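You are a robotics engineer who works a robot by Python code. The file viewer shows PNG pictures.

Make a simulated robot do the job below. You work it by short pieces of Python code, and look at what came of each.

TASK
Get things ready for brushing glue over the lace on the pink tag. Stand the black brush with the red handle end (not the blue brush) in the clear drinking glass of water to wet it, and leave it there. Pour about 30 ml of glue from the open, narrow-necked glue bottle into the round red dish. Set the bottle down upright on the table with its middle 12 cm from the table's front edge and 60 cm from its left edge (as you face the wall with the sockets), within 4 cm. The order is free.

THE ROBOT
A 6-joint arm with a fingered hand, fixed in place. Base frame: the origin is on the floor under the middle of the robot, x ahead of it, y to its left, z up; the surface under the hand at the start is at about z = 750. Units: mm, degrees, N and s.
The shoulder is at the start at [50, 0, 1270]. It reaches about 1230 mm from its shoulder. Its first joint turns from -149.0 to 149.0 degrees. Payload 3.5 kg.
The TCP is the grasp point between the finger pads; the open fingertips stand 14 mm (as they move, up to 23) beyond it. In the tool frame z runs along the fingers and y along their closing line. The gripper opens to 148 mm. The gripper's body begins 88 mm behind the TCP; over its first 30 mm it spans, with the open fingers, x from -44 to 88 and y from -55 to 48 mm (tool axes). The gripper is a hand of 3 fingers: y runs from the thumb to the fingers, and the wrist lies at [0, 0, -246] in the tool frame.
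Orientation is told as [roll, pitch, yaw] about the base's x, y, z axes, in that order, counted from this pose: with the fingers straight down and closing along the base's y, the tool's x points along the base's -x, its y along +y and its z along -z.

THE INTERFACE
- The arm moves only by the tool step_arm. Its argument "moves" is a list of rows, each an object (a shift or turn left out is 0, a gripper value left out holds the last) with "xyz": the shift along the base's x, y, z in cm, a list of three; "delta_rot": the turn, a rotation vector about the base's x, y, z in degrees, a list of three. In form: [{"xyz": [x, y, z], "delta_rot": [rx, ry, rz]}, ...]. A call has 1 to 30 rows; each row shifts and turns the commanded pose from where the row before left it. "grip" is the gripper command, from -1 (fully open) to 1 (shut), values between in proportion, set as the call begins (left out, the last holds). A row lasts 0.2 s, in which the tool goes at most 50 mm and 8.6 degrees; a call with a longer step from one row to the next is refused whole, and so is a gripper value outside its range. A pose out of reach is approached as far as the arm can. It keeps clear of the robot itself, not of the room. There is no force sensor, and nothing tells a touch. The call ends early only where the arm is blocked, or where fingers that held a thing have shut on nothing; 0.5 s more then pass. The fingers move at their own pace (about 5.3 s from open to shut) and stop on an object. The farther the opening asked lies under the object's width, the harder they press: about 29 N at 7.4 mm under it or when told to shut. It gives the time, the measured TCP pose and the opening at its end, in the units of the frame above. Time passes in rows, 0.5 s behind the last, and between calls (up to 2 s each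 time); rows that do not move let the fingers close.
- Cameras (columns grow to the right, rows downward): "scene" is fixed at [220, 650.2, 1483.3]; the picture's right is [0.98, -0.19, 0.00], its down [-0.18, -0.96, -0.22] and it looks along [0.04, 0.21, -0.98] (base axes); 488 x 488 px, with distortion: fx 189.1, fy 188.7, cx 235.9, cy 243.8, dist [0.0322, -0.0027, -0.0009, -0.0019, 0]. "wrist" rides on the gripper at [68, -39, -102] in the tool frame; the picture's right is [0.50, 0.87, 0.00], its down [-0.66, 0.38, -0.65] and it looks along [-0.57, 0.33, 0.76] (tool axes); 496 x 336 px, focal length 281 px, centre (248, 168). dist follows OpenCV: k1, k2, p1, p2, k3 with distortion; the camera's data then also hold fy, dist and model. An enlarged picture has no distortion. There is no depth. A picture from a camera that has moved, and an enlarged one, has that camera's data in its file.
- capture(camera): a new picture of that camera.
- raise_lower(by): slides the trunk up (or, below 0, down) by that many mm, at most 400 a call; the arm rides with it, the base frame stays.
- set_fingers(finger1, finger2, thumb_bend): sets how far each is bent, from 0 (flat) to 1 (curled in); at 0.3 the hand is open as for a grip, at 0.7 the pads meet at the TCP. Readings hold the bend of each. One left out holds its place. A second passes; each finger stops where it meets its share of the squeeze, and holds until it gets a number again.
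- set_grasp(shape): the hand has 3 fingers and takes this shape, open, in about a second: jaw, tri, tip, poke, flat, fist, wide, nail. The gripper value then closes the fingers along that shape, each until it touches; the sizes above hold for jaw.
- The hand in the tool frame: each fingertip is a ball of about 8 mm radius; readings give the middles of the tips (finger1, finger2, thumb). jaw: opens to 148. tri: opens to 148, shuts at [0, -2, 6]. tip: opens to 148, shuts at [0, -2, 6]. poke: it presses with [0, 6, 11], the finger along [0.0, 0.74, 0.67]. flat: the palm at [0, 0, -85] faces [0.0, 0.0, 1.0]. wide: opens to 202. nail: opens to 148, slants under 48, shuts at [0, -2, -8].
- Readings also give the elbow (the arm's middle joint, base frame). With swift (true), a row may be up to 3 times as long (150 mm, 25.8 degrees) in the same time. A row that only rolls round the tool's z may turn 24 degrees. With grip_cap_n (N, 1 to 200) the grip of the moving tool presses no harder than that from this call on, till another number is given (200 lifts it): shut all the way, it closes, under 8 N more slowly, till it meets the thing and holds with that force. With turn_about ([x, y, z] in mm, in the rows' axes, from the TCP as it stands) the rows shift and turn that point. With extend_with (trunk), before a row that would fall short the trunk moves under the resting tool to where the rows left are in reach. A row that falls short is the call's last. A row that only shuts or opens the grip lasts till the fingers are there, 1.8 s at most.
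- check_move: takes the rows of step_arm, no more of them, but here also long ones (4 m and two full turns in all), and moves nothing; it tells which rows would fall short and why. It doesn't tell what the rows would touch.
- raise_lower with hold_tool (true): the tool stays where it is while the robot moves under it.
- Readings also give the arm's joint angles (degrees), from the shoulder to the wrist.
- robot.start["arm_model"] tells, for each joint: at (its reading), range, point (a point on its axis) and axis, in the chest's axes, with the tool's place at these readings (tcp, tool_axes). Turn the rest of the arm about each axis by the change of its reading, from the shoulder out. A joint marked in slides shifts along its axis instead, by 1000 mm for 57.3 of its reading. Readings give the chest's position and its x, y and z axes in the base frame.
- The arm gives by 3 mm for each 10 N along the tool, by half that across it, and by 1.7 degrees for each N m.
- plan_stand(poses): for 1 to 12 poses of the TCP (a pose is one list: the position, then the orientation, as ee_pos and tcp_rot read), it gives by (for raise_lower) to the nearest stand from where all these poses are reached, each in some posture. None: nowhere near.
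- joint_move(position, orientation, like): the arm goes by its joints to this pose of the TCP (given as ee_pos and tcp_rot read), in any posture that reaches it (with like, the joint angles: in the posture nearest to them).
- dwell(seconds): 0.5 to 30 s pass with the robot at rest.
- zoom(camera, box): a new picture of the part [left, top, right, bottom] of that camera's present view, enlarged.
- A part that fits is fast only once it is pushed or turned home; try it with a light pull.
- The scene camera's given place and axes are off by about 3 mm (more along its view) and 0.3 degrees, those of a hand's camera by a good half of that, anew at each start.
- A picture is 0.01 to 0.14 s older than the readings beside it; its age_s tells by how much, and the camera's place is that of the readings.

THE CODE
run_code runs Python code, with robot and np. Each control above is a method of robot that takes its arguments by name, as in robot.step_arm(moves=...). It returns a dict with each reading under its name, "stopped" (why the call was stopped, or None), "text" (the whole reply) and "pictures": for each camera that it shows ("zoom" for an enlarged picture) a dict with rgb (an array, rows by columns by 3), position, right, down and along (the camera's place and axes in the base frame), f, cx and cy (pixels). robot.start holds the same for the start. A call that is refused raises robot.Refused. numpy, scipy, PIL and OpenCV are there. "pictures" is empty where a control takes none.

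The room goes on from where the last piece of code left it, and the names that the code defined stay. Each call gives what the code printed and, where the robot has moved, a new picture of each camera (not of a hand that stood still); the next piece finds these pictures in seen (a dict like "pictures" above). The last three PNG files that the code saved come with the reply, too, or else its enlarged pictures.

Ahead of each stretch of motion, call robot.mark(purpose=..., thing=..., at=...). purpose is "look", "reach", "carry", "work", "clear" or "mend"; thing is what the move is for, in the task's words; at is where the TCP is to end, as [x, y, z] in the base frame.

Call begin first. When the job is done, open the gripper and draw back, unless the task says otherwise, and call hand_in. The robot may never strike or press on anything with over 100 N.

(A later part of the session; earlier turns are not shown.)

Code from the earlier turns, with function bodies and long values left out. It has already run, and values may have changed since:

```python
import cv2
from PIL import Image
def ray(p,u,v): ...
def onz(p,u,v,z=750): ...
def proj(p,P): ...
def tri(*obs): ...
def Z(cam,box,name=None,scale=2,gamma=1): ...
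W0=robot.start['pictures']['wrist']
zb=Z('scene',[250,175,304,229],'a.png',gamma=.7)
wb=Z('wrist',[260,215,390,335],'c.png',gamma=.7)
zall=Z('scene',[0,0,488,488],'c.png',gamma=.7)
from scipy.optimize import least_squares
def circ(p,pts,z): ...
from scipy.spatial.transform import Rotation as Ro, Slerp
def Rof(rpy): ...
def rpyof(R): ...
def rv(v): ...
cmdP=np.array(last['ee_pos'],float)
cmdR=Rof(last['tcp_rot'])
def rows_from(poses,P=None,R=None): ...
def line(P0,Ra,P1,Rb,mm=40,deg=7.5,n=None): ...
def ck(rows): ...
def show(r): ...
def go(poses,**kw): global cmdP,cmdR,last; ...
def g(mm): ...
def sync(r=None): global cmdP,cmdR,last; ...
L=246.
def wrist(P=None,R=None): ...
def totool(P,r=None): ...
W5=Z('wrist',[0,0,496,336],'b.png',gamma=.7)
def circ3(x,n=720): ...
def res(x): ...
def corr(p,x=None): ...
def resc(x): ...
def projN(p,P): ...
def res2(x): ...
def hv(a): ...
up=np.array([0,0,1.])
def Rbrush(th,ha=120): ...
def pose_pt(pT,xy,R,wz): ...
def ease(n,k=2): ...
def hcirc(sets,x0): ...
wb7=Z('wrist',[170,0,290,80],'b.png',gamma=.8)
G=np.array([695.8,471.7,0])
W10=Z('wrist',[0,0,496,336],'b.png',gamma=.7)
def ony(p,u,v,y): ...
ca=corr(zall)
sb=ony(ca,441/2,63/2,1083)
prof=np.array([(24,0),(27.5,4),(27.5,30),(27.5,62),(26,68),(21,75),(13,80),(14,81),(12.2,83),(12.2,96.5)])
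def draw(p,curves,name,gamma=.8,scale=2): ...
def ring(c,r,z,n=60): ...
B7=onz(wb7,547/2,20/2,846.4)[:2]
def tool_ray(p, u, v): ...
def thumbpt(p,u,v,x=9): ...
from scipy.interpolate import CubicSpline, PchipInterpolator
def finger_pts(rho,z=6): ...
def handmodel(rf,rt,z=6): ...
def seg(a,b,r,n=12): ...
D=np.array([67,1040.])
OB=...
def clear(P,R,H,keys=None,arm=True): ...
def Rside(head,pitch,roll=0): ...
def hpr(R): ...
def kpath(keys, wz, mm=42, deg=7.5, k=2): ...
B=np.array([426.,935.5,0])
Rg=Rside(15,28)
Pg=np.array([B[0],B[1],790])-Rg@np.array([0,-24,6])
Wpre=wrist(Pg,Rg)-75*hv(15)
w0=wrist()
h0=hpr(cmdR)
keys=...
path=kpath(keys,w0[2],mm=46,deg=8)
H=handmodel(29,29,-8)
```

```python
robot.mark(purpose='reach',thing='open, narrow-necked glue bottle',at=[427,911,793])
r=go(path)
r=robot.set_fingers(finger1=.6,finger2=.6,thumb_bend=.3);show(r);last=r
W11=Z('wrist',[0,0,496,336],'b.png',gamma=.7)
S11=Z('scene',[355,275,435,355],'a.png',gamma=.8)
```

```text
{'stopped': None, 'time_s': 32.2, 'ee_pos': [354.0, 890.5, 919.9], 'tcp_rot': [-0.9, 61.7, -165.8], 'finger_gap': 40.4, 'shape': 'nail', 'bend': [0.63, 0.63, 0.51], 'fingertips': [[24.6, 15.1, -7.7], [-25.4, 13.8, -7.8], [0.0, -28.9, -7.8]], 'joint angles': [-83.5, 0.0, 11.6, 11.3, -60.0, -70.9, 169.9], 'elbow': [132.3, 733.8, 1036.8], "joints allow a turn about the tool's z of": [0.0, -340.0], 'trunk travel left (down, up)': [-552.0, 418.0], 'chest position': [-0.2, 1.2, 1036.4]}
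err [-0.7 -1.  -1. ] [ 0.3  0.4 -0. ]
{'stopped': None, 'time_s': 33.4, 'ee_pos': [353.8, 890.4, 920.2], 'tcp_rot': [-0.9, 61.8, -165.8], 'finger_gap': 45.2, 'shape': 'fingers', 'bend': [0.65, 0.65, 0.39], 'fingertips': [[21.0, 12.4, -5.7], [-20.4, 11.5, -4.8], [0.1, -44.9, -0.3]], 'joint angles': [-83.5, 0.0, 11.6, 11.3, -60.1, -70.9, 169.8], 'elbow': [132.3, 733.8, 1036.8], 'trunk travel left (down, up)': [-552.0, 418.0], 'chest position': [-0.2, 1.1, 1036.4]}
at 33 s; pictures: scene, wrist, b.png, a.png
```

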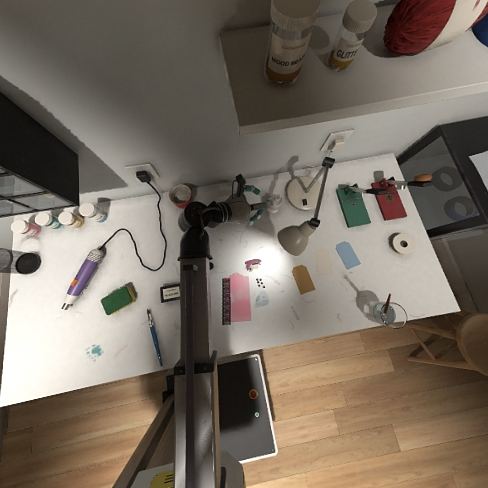

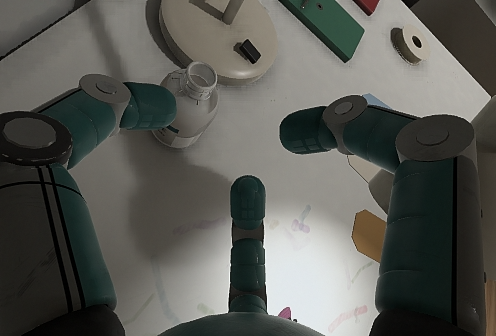

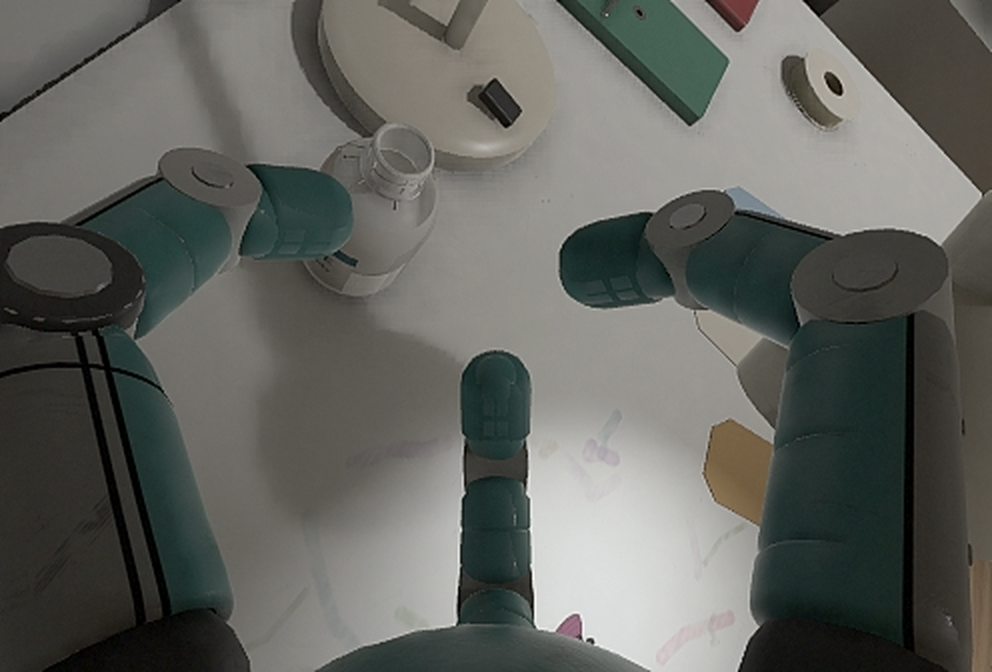

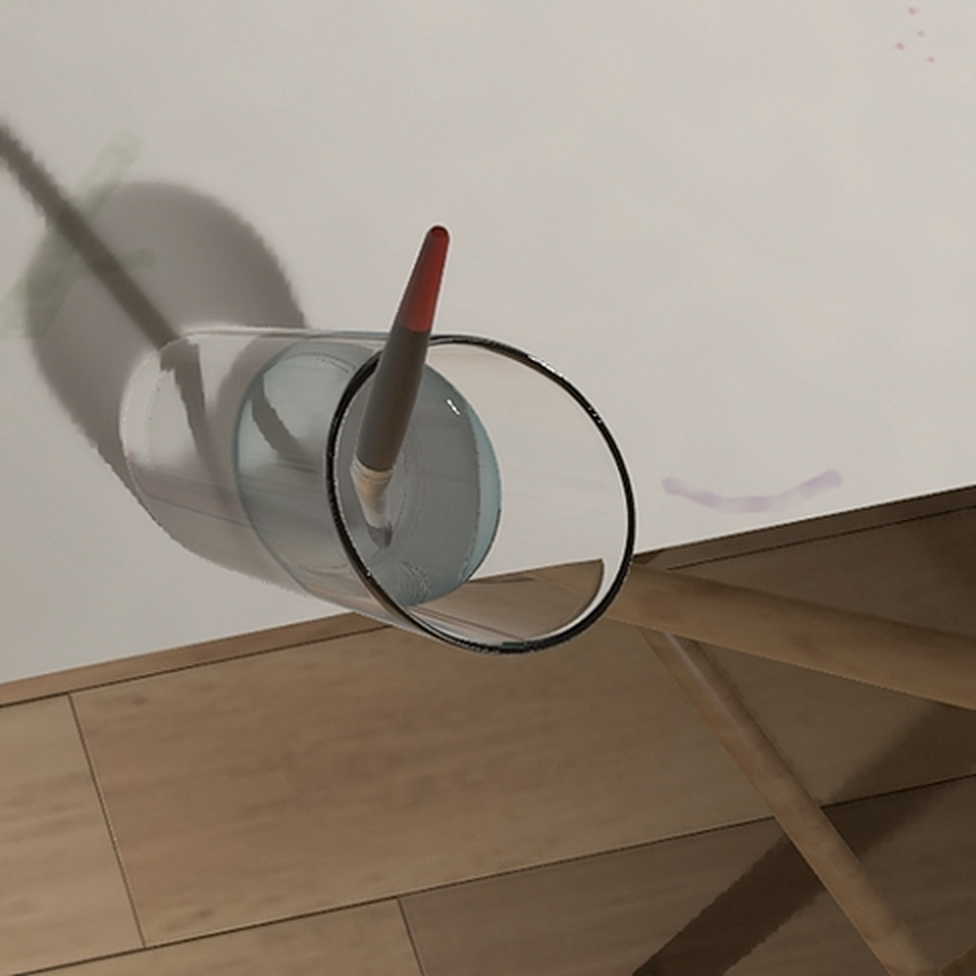

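```python
def tips():
    r=robot.check_move(moves=[{}]);return np.array([totool(p) for p in r['fingertips at the last pose, as now bent (base frame)']])
print(tips())
W12=Z('wrist',[110,45,280,160],'b.png',gamma=.7)
print(robot.capture(camera='wrist').keys())
```

```text
[[ 21.9  11.   -5.5]
 [-18.7  11.5  -5. ]
 [  0.8 -44.9   0.5]]
dict_keys(['stopped', 'text', 'taken', 'pictures'])
at 33 s; pictures: scene, wrist, b.png
```

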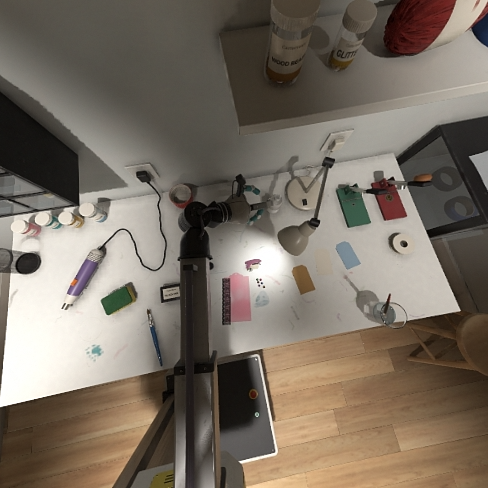

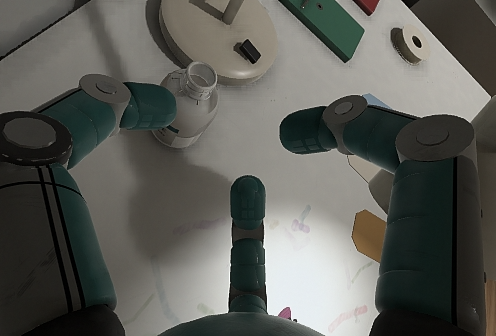

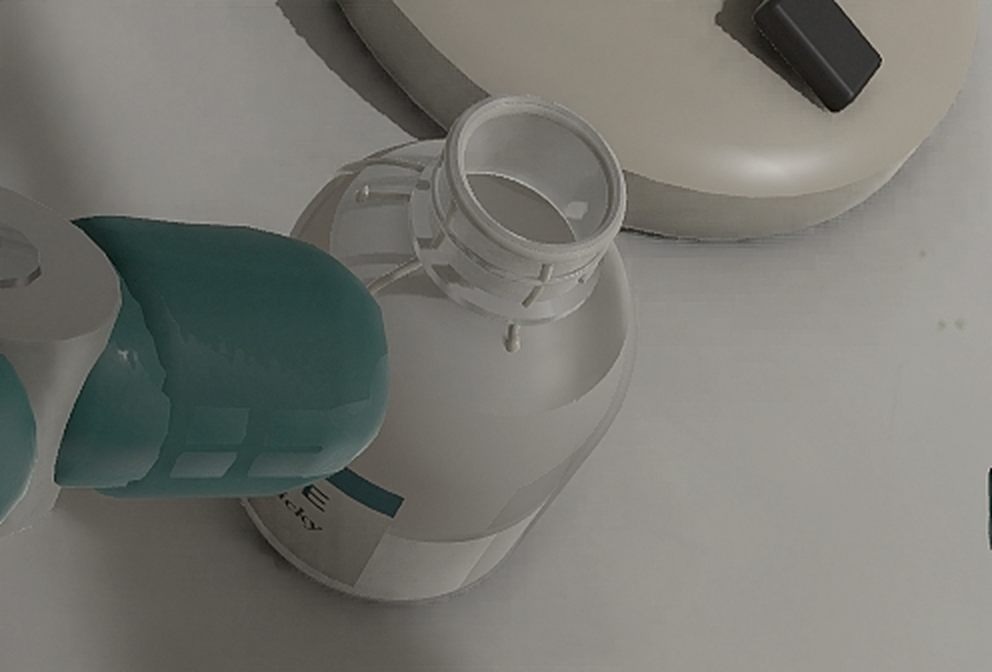

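```python
mo=[(446,150),(465,112),(520,95),(580,118),(617,160),(627,195),(605,243),(555,259),(495,240),(457,195)]
print(circ(W12,mo,846.4),hcirc([(W12,mo),(corr(zb),[(440,390),(460,348),(500,335),(545,355),(559,395),(540,435),(500,447),(460,432)])],[426,935,846,12]))
print('inner',circ(W12,[(465,155),(480,123),(520,111),(570,130),(604,170),(610,200),(592,235),(555,244),(505,226),(473,190)],846))
print('base',circ(W12,[(243,505),(275,555),(330,589),(395,601),(460,590)],753))
r=robot.raise_lower(by=-122);show(r);sync(r)
W13=Z('wrist',[0,0,496,336],'b.png',gamma=.7)
```

```text
(array([428.3, 937.5,  12.3]), np.float64(0.2)) (array([426.3, 935.4, 847.2,  12.3]), np.float64(2.6))
inner (array([428.5, 937.4,   9.9]), np.float64(0.3))
base (array([427.5, 937.6,  26.6]), np.float64(0.4))
{'stopped': None, 'time_s': 35.3, 'ee_pos': [354.2, 892.3, 798.9], 'tcp_rot': [-0.5, 61.9, -165.3], 'finger_gap': 50.2, 'shape': 'fingers', 'bend': [0.67, 0.67, 0.47], 'fingertips': [[16.7, 10.4, -1.0], [-16.8, 10.1, -0.8], [-0.7, -52.4, 6.4]], 'joint angles': [-83.5, 0.0, 11.6, 11.3, -60.2, -71.0, 169.6], 'elbow': [133.9, 738.2, 915.0], 'trunk travel left (down, up)': [-430.0, 540.0], 'chest position': [0.5, -0.1, 915.1]}
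at 35 s; pictures: scene, wrist, b.png
```

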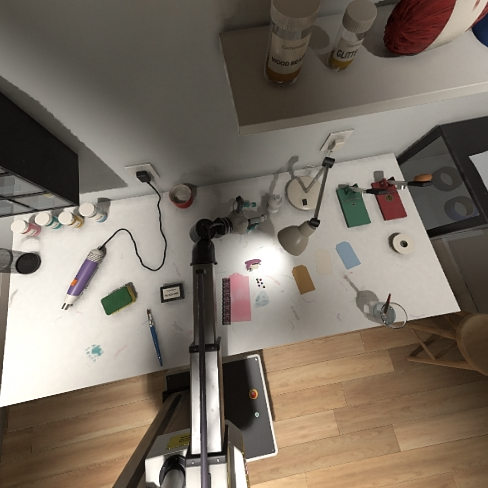

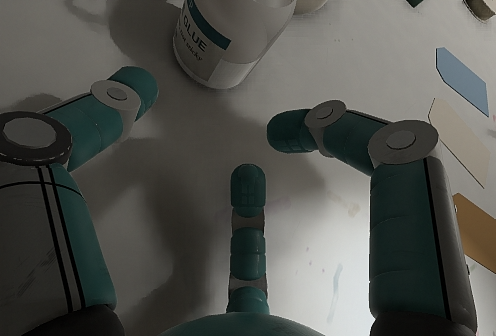

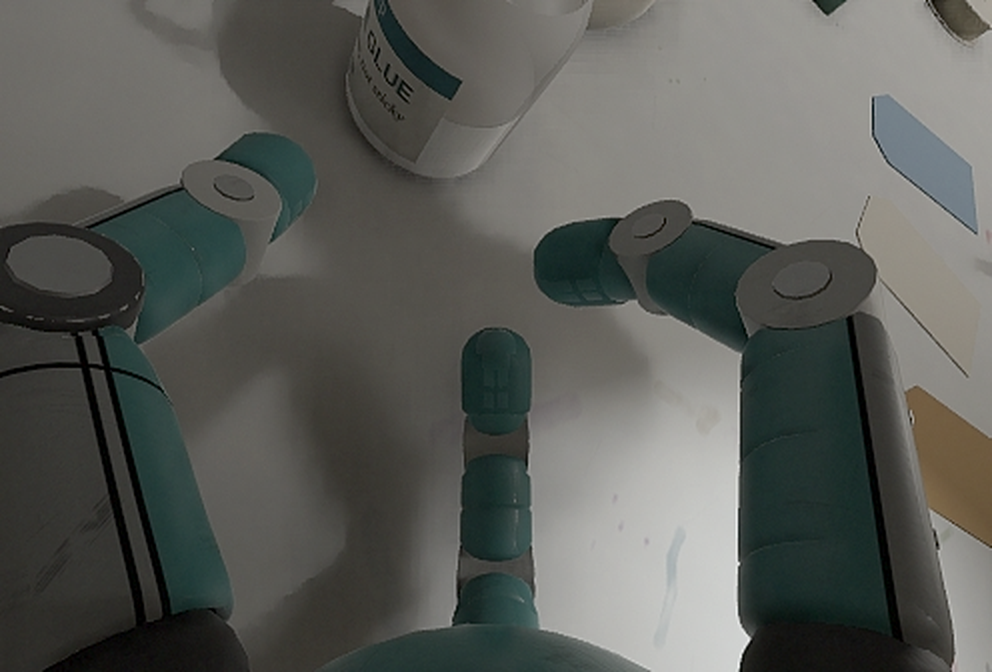

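```python
W13z=Z('wrist',[160,0,310,100],'c.png',gamma=.7)
B=np.array([428.,937.5,0])
Rg=Rside(15.5,28.3);wz=wrist()[2]
P,R=pose_pt(np.array([0,-29,6.]),B-58*hv(15.5),Rg,wz)
print(P-cmdP)
r=go(line(cmdP,cmdR,P,R,n=3),grip_cap_n=16)
W14=Z('wrist',[0,0,496,336],'b.png',gamma=.7)
```

```text
[20.6  0.3 -0.8]
{'stopped': None, 'time_s': 36.4, 'ee_pos': [375.0, 891.5, 799.4], 'tcp_rot': [-0.2, 61.9, -164.6], 'finger_gap': 67.8, 'shape': 'fingers', 'bend': [0.6, 0.6, 0.47], 'fingertips': [[22.6, 13.4, 6.5], [-22.9, 13.0, 6.5], [0.4, -65.7, 8.0]], 'joint angles': [-82.1, 0.0, 11.6, 11.3, -59.7, -69.4, 168.5], 'elbow': [151.6, 730.8, 917.4], "joints allow a turn about the tool's z of": [0.0, -340.0], 'trunk travel left (down, up)': [-430.0, 540.0], 'chest position': [0.5, -0.1, 915.1]}
err [ 0.2 -1.1  1.3] [ 0.1 -0.2  0.1]
at 36 s; pictures: scene, wrist, c.png, b.png
```

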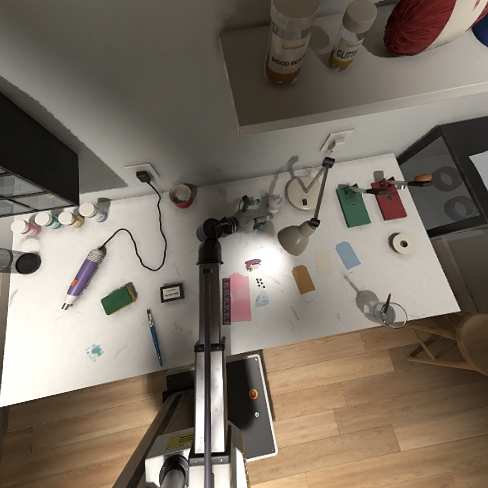

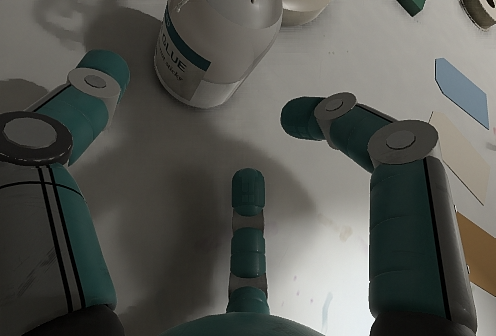

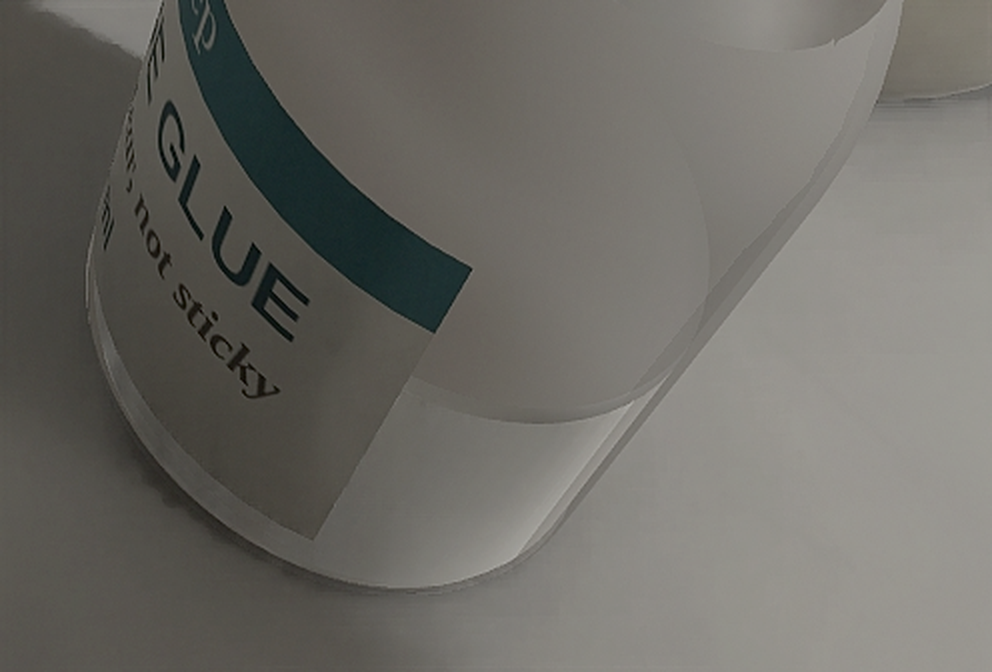

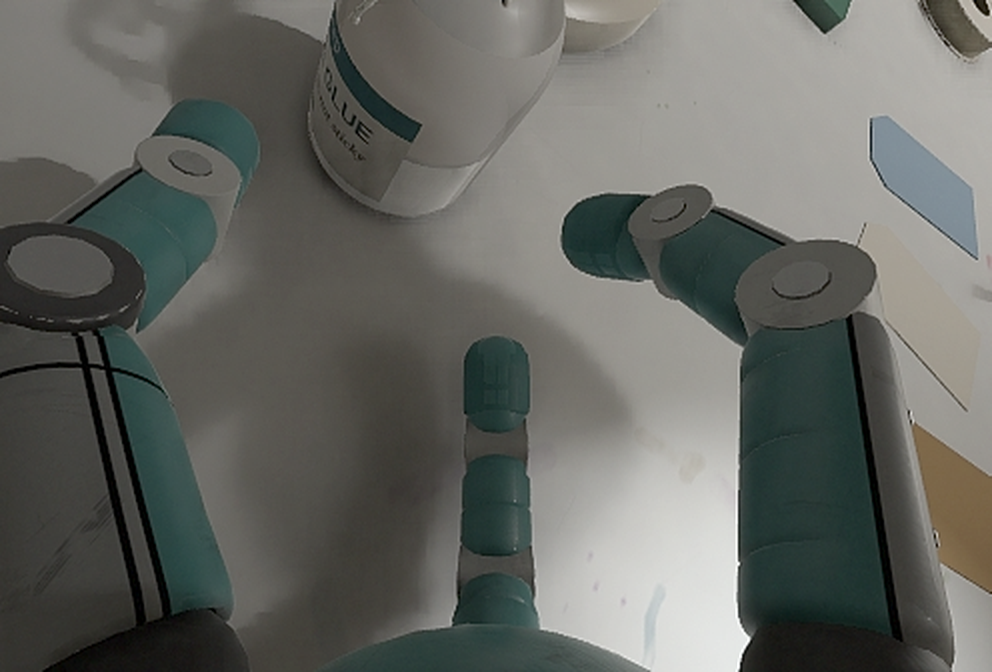

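```python
W14z=Z('wrist',[135,0,305,115],'b.png',gamma=.7)
def silh(p,pts,c,b=up):
    out=[]
    for u,v in pts:
        o,d=ray(p,u/2,v/2);n=np.cross(d,b);n/=np.linalg.norm(n)
        s=np.linalg.lstsq(np.stack([b,-d],1),o-c,rcond=None)[0]
        out.append((round(float((o-c)@n),1),round(float(s[0]),1)))
    return out
def oncyl(p,u,v,c,r,b=up,far=False):
    o,d=ray(p,u,v);q=o-c;q2=q-b*(q@b);d2=d-b*(d@b);A=d2@d2;Bq=q2@d2;C=q2@q2-r*r
    t=(-Bq+(1 if far else -1)*np.sqrt(max(0,Bq*Bq-A*C)))/A;return o+d*t
c0=np.array([428,937.5,750])
print(silh(W13z,[(86,280),(100,200),(130,95),(160,0)],c0),silh(W13z,[(545,540),(620,455),(700,350),(800,222),(860,140),(890,70),(902,10)],c0))
print('inner',silh(W13z,[(560,515),(620,440),(690,345)],c0))
lv=[(405,392),(450,411),(500,422),(560,423),(610,412)]
print([oncyl(W13z,u/2,v/2,c0,26)[2].round(1) for u,v in lv])
print('label',[oncyl(W13z,u/2,v/2,c0,27.2) for u,v in((473,268),(435,333),(313,540))])
for z in (780,783,786):print(z,circ(W13z,lv+[(708,260),(698,200),(690,335)],z))
print('wb7 level',[circ(wb7,[(330,195),(345,235),(400,288),(460,311),(500,308),(513,280),(490,230),(420,175),(360,157)],z) for z in(782,785)])
```

```text
[(-27.6, -4.8), (-28.6, 6.5), (-28.8, 20.0), (-28.8, 30.9)] [(26.2, -0.8), (26.8, 16.0), (26.6, 32.6), (26.5, 49.8), (26.2, 59.1), (24.7, 65.0), (22.6, 68.9)]
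inner [(25.8, 3.6), (25.9, 17.3), (25.6, 32.0)]
[np.float64(779.0), np.float64(778.9), np.float64(779.1), np.float64(779.4), np.float64(779.8)]
label [array([402.2, 928.9, 796.1]), array([402.2, 928.9, 788.1]), array([402.2, 928.8, 756.5])]
780 (array([427.1, 938.4,  26.5]), np.float64(0.2))
783 (array([423.8, 937.8,  25.8]), np.float64(0.2))
786 (array([420.4, 937.2,  25.2]), np.float64(0.2))
wb7 level [(array([428.1, 937.1,  26.6]), np.float64(0.8)), (array([430.5, 932.2,  26.4]), np.float64(0.8))]
at 36 s; pictures: b.png
```

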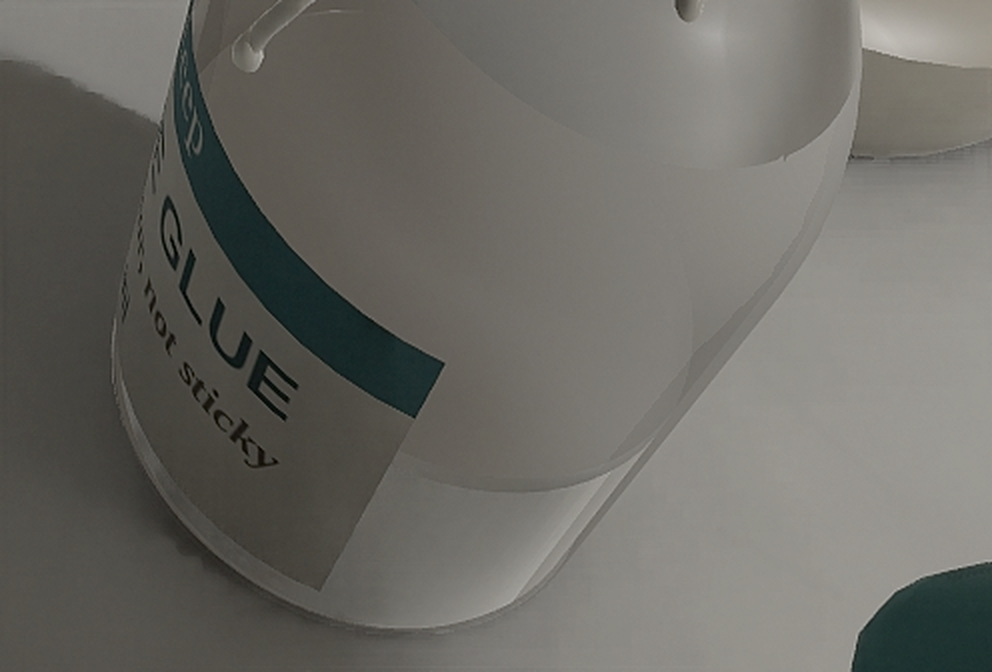

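```python
sl=silh(W14z,[(124,250),(150,160),(185,10)],c0);sr_=silh(W14z,[(600,513),(680,420),(770,308)],c0);print(sl,sr_)
off=(np.mean([s[0] for s in sl])+np.mean([s[0] for s in sr_]))/2
nn=np.cross(c0-W14z['position'],up);nn/=np.linalg.norm(nn)
B=c0+off*nn;print(B)
r=robot.raise_lower(by=-6.5);show(r);sync(r)
if r['fingertips'][2][1]<-72:
    wz=wrist()[2]
    path=[pose_pt(np.array([0,-29+5*s*s,6.]),B-58*(1-s)*hv(15.5),Rg,wz) for s in ease(6,1)]
    r=go(path)
    W15=Z('wrist',[0,0,496,336],'b.png',gamma=.7)
    S15=Z('scene',[235,170,305,240],'a.png',gamma=.7)
```

```text
[(-29.0, 11.8), (-28.6, 24.8), (-28.8, 42.6)] [(26.2, 13.4), (26.7, 32.0), (26.7, 49.9)]
[427.8 938.6 750. ]
{'stopped': None, 'time_s': 37.3, 'ee_pos': [373.5, 891.2, 792.9], 'tcp_rot': [-0.3, 61.9, -164.7], 'finger_gap': 78.5, 'shape': 'fingers', 'bend': [0.6, 0.6, 0.34], 'fingertips': [[22.6, 13.4, 6.5], [-22.9, 13.0, 6.5], [0.3, -77.7, 7.6]], 'joint angles': [-82.1, 0.0, 11.6, 11.3, -59.8, -69.4, 168.6], 'elbow': [152.1, 732.5, 908.8], 'trunk travel left (down, up)': [-423.0, 547.0], 'chest position': [0.1, -0.9, 907.7]}
{'stopped': None, 'time_s': 38.9, 'ee_pos': [430.1, 913.7, 790.6], 'tcp_rot': [0.7, 61.4, -163.9], 'finger_gap': 87.7, 'shape': 'fingers', 'bend': [0.6, 0.6, 0.31], 'fingertips': [[22.6, 13.4, 6.5], [-22.9, 13.0, 6.5], [0.0, -86.9, 4.1]], 'joint angles': [-78.6, 0.0, 12.6, 12.3, -58.7, -66.7, 166.1], 'elbow': [201.7, 763.1, 907.3], "joints allow a turn about the tool's z of": [0.0, -330.0], 'trunk travel left (down, up)': [-423.0, 547.0], 'chest position': [0.0, -0.9, 907.7]}
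err [ 1.  -0.4 -1.5] [-0.4  0.2 -0. ]
at 39 s; pictures: scene, wrist, b.png, a.png
```

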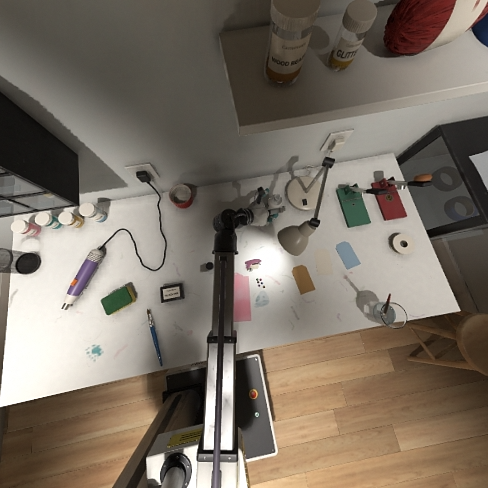

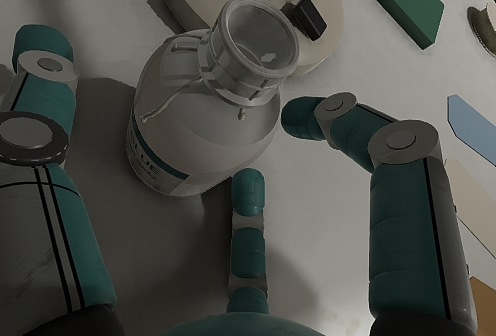

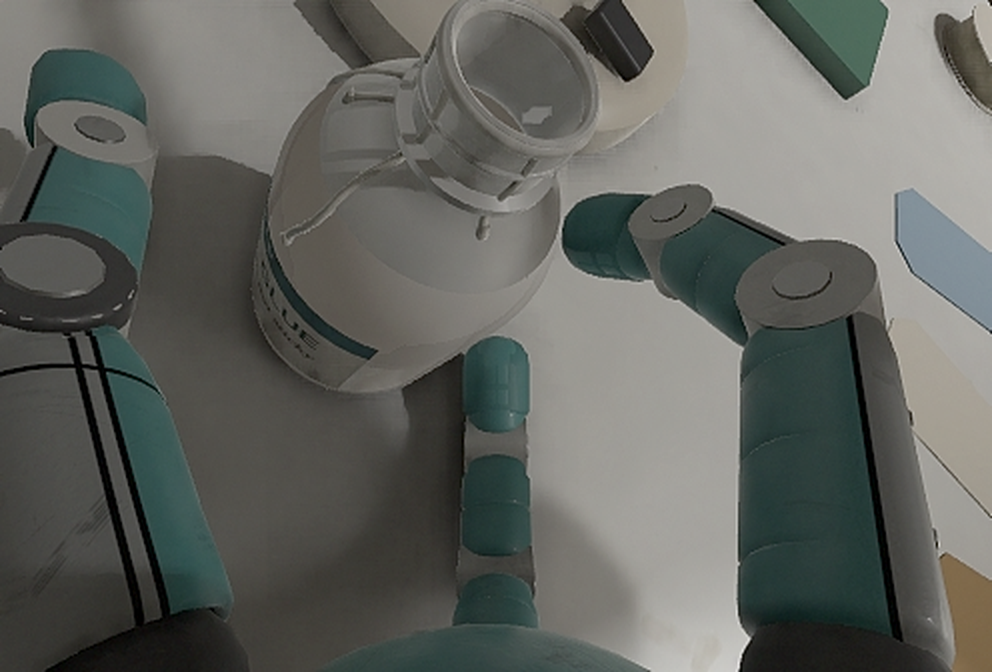

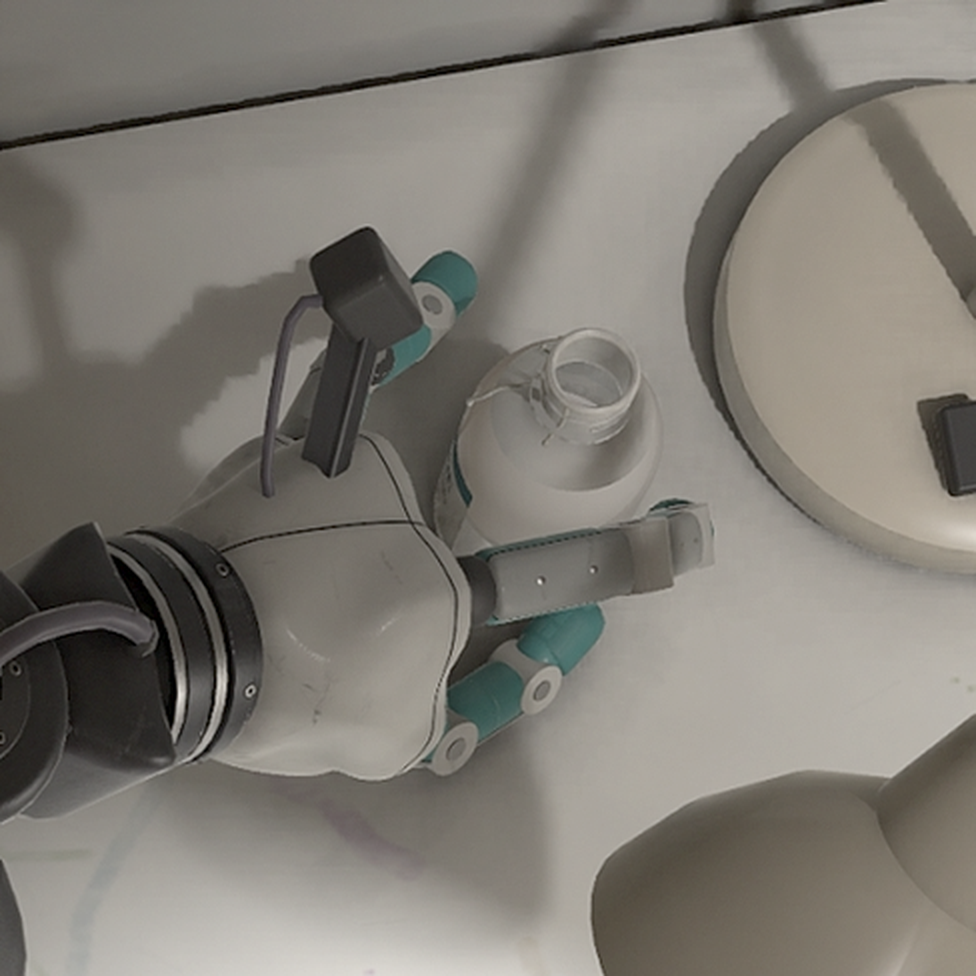

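```python
m15=[(433,45),(447,12),(575,38),(595,72),(600,105),(585,143),(545,157),(490,138),(448,95)]
c15=circ(W15,m15,846.4);print(c15)
cz=np.array([*c15[0][:2],787.7]);print(totool(cz),totool([*B[:2],787.7]))
W15z=Z('wrist',[80,0,380,203],'c.png',gamma=.7)
print(silh(W15,[(252,270),(265,205),(270,185),(430,373),(455,358),(500,325)],np.array([*c15[0][:2],750])))
Rpre=Rof(last['tcp_rot']);Ppre=np.array(last['ee_pos'])
if np.linalg.norm(totool(cz)-[0,-24,6])<4:
    r=robot.set_fingers(finger1=.645,finger2=.645,thumb_bend=.7);show(r)
    r=robot.dwell(seconds=2);show(r);last=r
    W16=Z('wrist',[0,0,496,336],'b.png',gamma=.7)
```

```text
(array([425.6, 939.1,  11.9]), np.float64(0.5))
[ -1.2 -25.7   3.5] [ -0.3 -24.6   5.2]
[(-26.2, 11.4), (-26.1, 44.7), (-26.0, 52.2), (26.4, 22.5), (26.4, 38.2), (25.5, 60.0)]
{'stopped': None, 'time_s': 40.2, 'ee_pos': [429.9, 913.9, 790.8], 'tcp_rot': [0.7, 61.4, -163.8], 'finger_gap': 50.7, 'shape': 'fingers', 'bend': [0.62, 0.62, 0.57], 'fingertips': [[17.6, 14.7, 7.1], [-17.5, 15.2, 6.6], [0.7, -48.5, 11.4]], 'joint angles': [-78.6, 0.0, 12.6, 12.3, -58.7, -66.7, 166.1], 'elbow': [201.7, 763.1, 907.3], 'trunk travel left (down, up)': [-423.0, 547.0], 'chest position': [0.0, -1.0, 907.7]}
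{'stopped': None, 'time_s': 42.2, 'ee_pos': [430.2, 913.8, 790.6], 'tcp_rot': [0.7, 61.4, -163.8], 'finger_gap': 49.7, 'shape': 'fingers', 'bend': [0.62, 0.62, 0.56], 'fingertips': [[17.1, 13.8, 7.4], [-16.2, 14.5, 7.6], [-0.4, -47.6, 11.0]], 'joint angles': [-78.6, 0.0, 12.6, 12.3, -58.7, -66.7, 166.1], 'elbow': [201.7, 763.1, 907.3], 'trunk travel left (down, up)': [-423.0, 547.0], 'chest position': [0.1, -0.9, 907.7]}
at 42 s; pictures: scene, wrist, c.png, b.png
```

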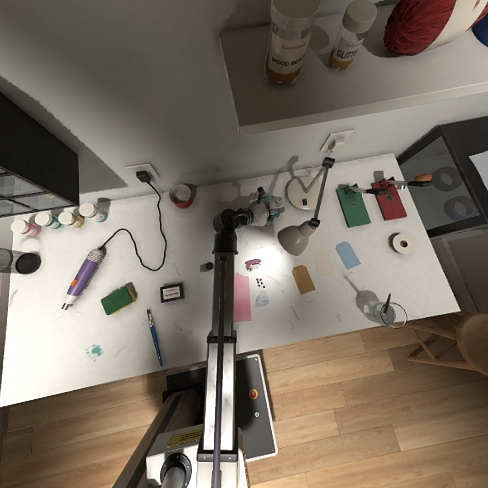

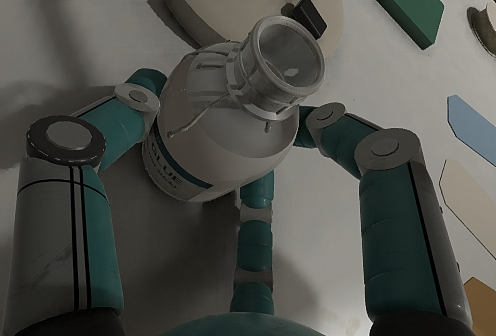

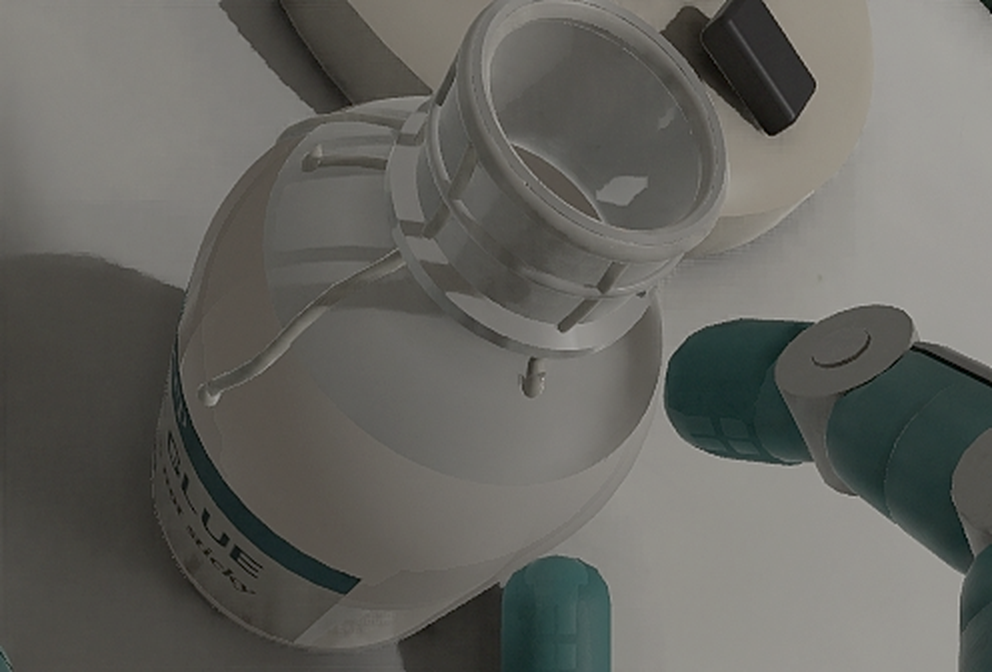

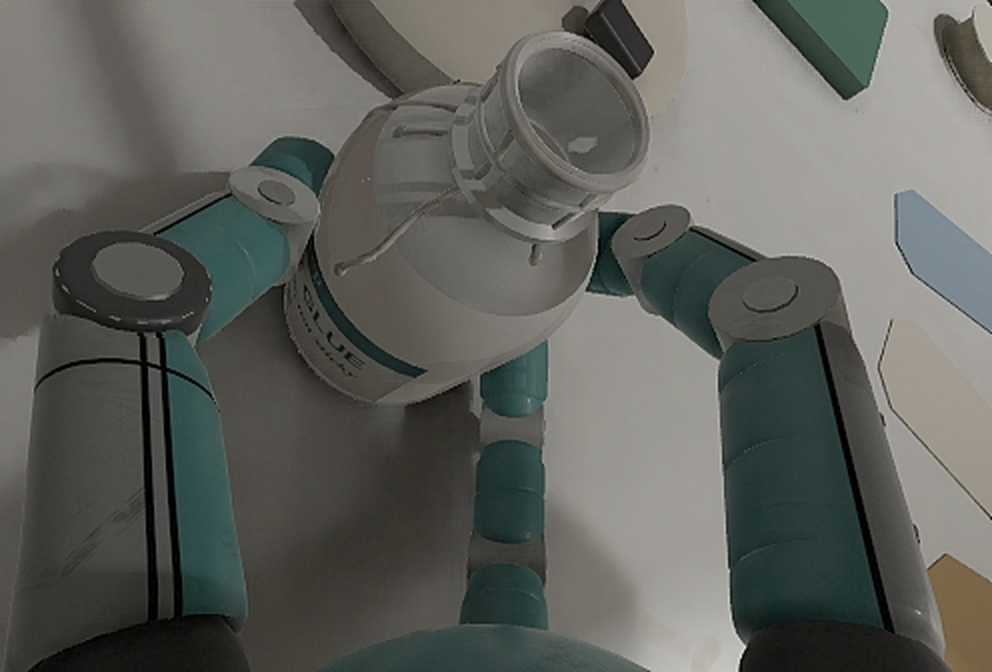

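```python
m15z=[(456,70),(465,30),(487,0),(640,10),(690,62),(720,120),(729,170),(715,222),(680,250),(635,257),(575,238),(510,190),(468,125)]
mm_=hcirc([(W12,mo),(W15z,m15z)],[426,938,845,12]);print(mm_)
c0=np.array([*circ(W15z,m15z,mm_[0][2])[0][:2],750]);print(c0)
print(silh(W15,[(252,270),(265,205),(270,185),(430,373),(455,358),(500,325)],c0))
print('drip',tri((W15z,209/2,396/2),(W14z,247/2,55/2)),tri((W15z,533/2,384/2),(W12,512/2,343/2)),tri((W15z,313/2,158/2),(W12,363/2,193/2)))
print('label',tri((W15z,362/2,579/2),(W14z,446/2,363/2),(W12,404/2,499/2),(W13z,473/2,268/2)))
robot.mark(purpose='carry',thing='open, narrow-necked glue bottle',at=[50,965,835])
r=robot.raise_lower(by=42);show(r);sync(r)
W17=Z('wrist',[80,5,380,208],'b.png',gamma=.7)
S17=Z('scene',[235,165,305,235],'a.png',gamma=.7)
```

```text
(array([432.1, 938.9, 841.4,  12.9]), np.float64(1.0))
[432.1 939.4 750. ]
[(-28.9, -3.5), (-28.9, 33.5), (-28.7, 41.8), (29.4, 9.0), (29.4, 26.4), (28.4, 50.6)]
drip (array([407.1, 953.9, 802.3]), [0.0, 0.0]) (array([423.7, 928.7, 817.4]), [0.0, 0.0]) (array([425.9, 958.1, 820.2]), [0.6, 0.6])
label (array([404. , 928.9, 794. ]), [0.5, 0.3, 0.8, 0.4])
{'stopped': None, 'time_s': 43.3, 'ee_pos': [431.1, 914.1, 832.4], 'tcp_rot': [0.8, 61.6, -163.7], 'finger_gap': 49.7, 'shape': 'fingers', 'bend': [0.62, 0.62, 0.56], 'fingertips': [[17.1, 13.8, 7.4], [-16.2, 14.5, 7.6], [-0.4, -47.6, 11.0]], 'joint angles': [-78.6, 0.0, 12.6, 12.3, -58.9, -66.7, 166.2], 'elbow': [202.2, 757.7, 950.1], 'trunk travel left (down, up)': [-465.0, 505.0], 'chest position': [0.4, 0.4, 949.4]}
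at 43 s; pictures: scene, wrist, b.png, a.png
```

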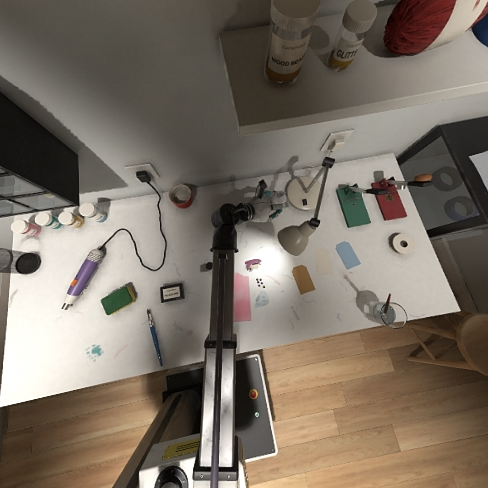

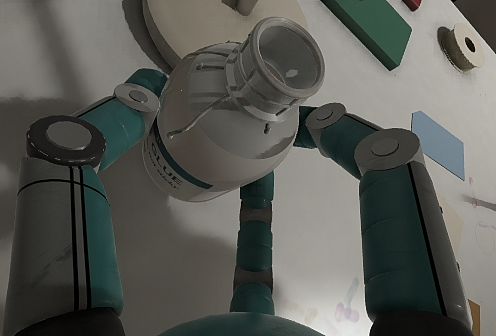

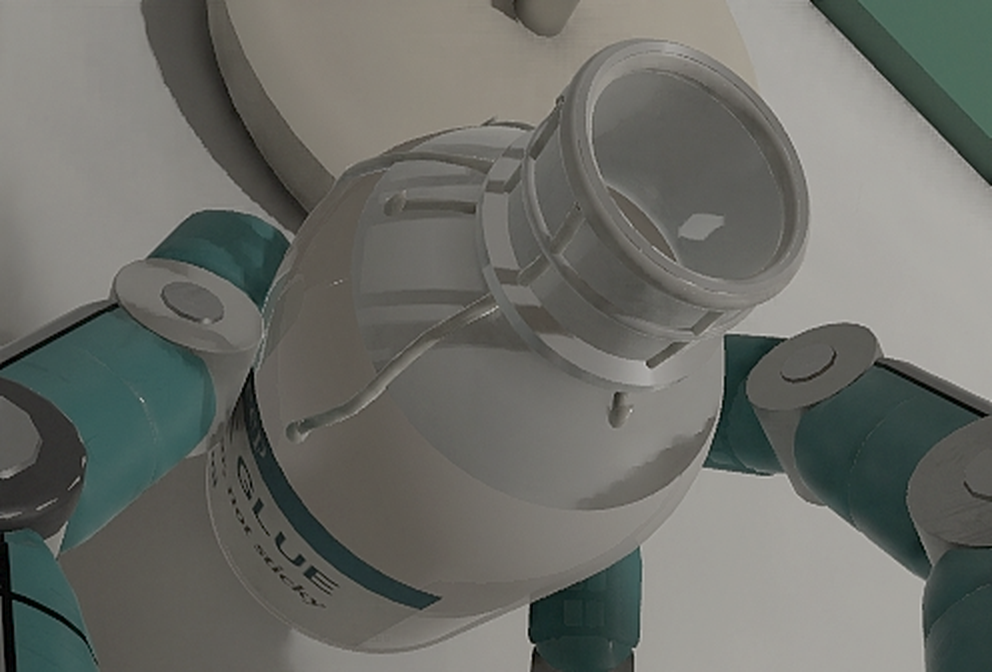

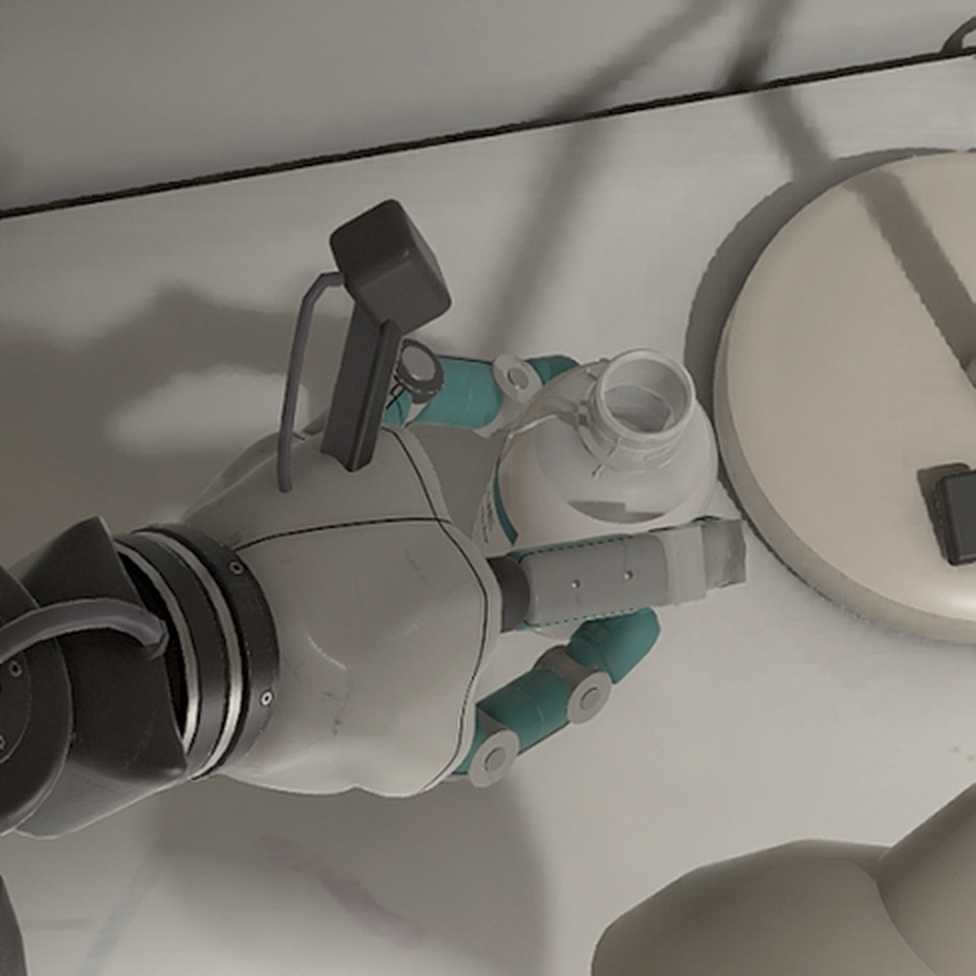

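```python
def tcam(p):
    rr=np.array([.5,.8660254,0]);al=np.array([-.5664,.327,.7566]);al-=rr*(al@rr);al/=np.linalg.norm(al)
    q=dict(p);q.update(position=np.array([68,-39.3,-101.7]),right=rr,along=al,down=np.cross(al,rr));return q
def wcam(p,P,R):
    q=tcam(p);q['position']=P+R@q['position']
    for k in('right','down','along'):q[k]=R@q[k]
    return q
Rp=Rside(15.7,28.45)
print(hpr(Rpre))
C15=wcam(W15z,Ppre,Rp)
HM=94.5
cm=circ(C15,m15z,750+HM-.7)[0];print(cm)
c0=np.array([cm[0],cm[1],750.])
sil15=[(151,470),(158,410),(172,345),(420,630),(460,607),(495,586)]
print(silh(C15,sil15,c0))
F=[onz(C15,209/2,396/2,804.5),onz(C15,533/2,384/2,820.5),onz(C15,313/2,158/2,821.5),oncyl(C15,362/2,579/2,c0,27.5),oncyl(C15,345/2,595/2,c0,27.5),oncyl(C15,563/2,327/2,c0,12.5)]
F=np.array(F)-c0;print(F,np.linalg.norm(F[:,:2],axis=1))
Rb0=Rp.T;Pb0=Rp.T@(c0-Ppre)
rad15=np.abs([s[0] for s in silh(C15,sil15,c0)])
def fitb(p,feat,ringpts,sil):
    q=tcam(p)
    def f(x):
        R=rv(x[3:])@Rb0;P=Pb0+x[:3];b=R[:,2];out=[]
        for X,uv in zip(F,feat):
            if uv is None: continue
            o,d=ray(q,uv[0]/2,uv[1]/2);w=P+R@X-o;out+=list(w-d*(w@d))
        m=P+b*(HM-.7)
        for u,v in ringpts:
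            o,d=ray(q,u/2,v/2);out.append(np.linalg.norm(o+d*((m-o)@b)/(d@b)-m)-cm[2])
        for (u,v),r_ in zip(sil,rad15):
            o,d=ray(q,u/2,v/2);n=np.cross(d,b);n/=np.linalg.norm(n);out.append(abs((o-P)@n)-r_)
        return out
    s=least_squares(f,np.zeros(6));print('fit',s.x,np.abs(s.fun).max().round(2))
    return Pb0+s.x[:3],rv(s.x[3:])@Rb0
m17=[(558,130),(570,88),(600,52),(645,38),(715,58),(775,115),(803,170),(810,215),(798,268),(760,300),(715,309),(655,290),(595,237),(566,180)]
PbT,RbT=fitb(W17,[(296,432),(619,415),(396,205),(442,598),(421,611),(652,362)],m17,[(205,490),(217,440),(240,385),(455,634),(490,616),(525,597)])
bT=RbT[:,2];print(PbT,bT.round(3).tolist(),'tilt now',np.degrees(np.arccos((Rof(last['tcp_rot'])@bT)[2])))
prof=np.array([(24,0),(27.3,4),(27.3,30),(27.3,55),(26.5,61),(24,68),(19,74),(12,79),(14.3,81),(12.2,HM)])
draw(tcam(W17),[(ring([0,0],r,z)@RbT.T+PbT,(255,0,0)) for r,z in prof],'a.png',gamma=.7)
B7=onz(wb7,547/2,20/2,750+HM)[:2]
print(B7,silh(wb7,[(300,232),(345,145),(372,95),(392,63),(415,47),(440,38),(465,34),(470,372),(520,290),(560,222),(573,190),(577,160),(572,130),(565,112)],np.array([*B7,750])))
```

```text
(np.float64(15.3027298169273), np.float64(28.597668673079415), np.float64(-0.3816372511387471))
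[430.3 939.2  13. ]
[(-28.7, -9.9), (-29.3, 15.5), (-29.0, 35.6), (28.4, -2.5), (28.6, 17.0), (28.7, 31.1)]
[[-24.7  14.6  54.5]
 [ -8.8 -10.5  70.5]
 [ -5.6  19.5  71.5]
 [-25.5 -10.2  40. ]
 [-25.5 -10.2  31.5]
 [ -9.   -8.7  80.6]] [28.7 13.7 20.3 27.5 27.5 12.5]
fit [ 0.7  9.8  1.8  2.5  2.  -1.5] 1.1
[-31.6 -14.7  27.4] [0.862, -0.002, -0.507] tilt now 2.095009756526878
[427.5 939.9] [(-27.5, 11.9), (-27.5, 38.9), (-27.3, 53.8), (-26.6, 63.5), (-23.6, 70.1), (-19.5, 75.5), (-14.8, 79.9), (27.2, 7.3), (27.1, 35.0), (26.8, 56.4), (25.4, 65.1), (22.5, 71.8), (17.8, 77.0), (14.2, 79.5)]
at 43 s; pictures: a.png
```

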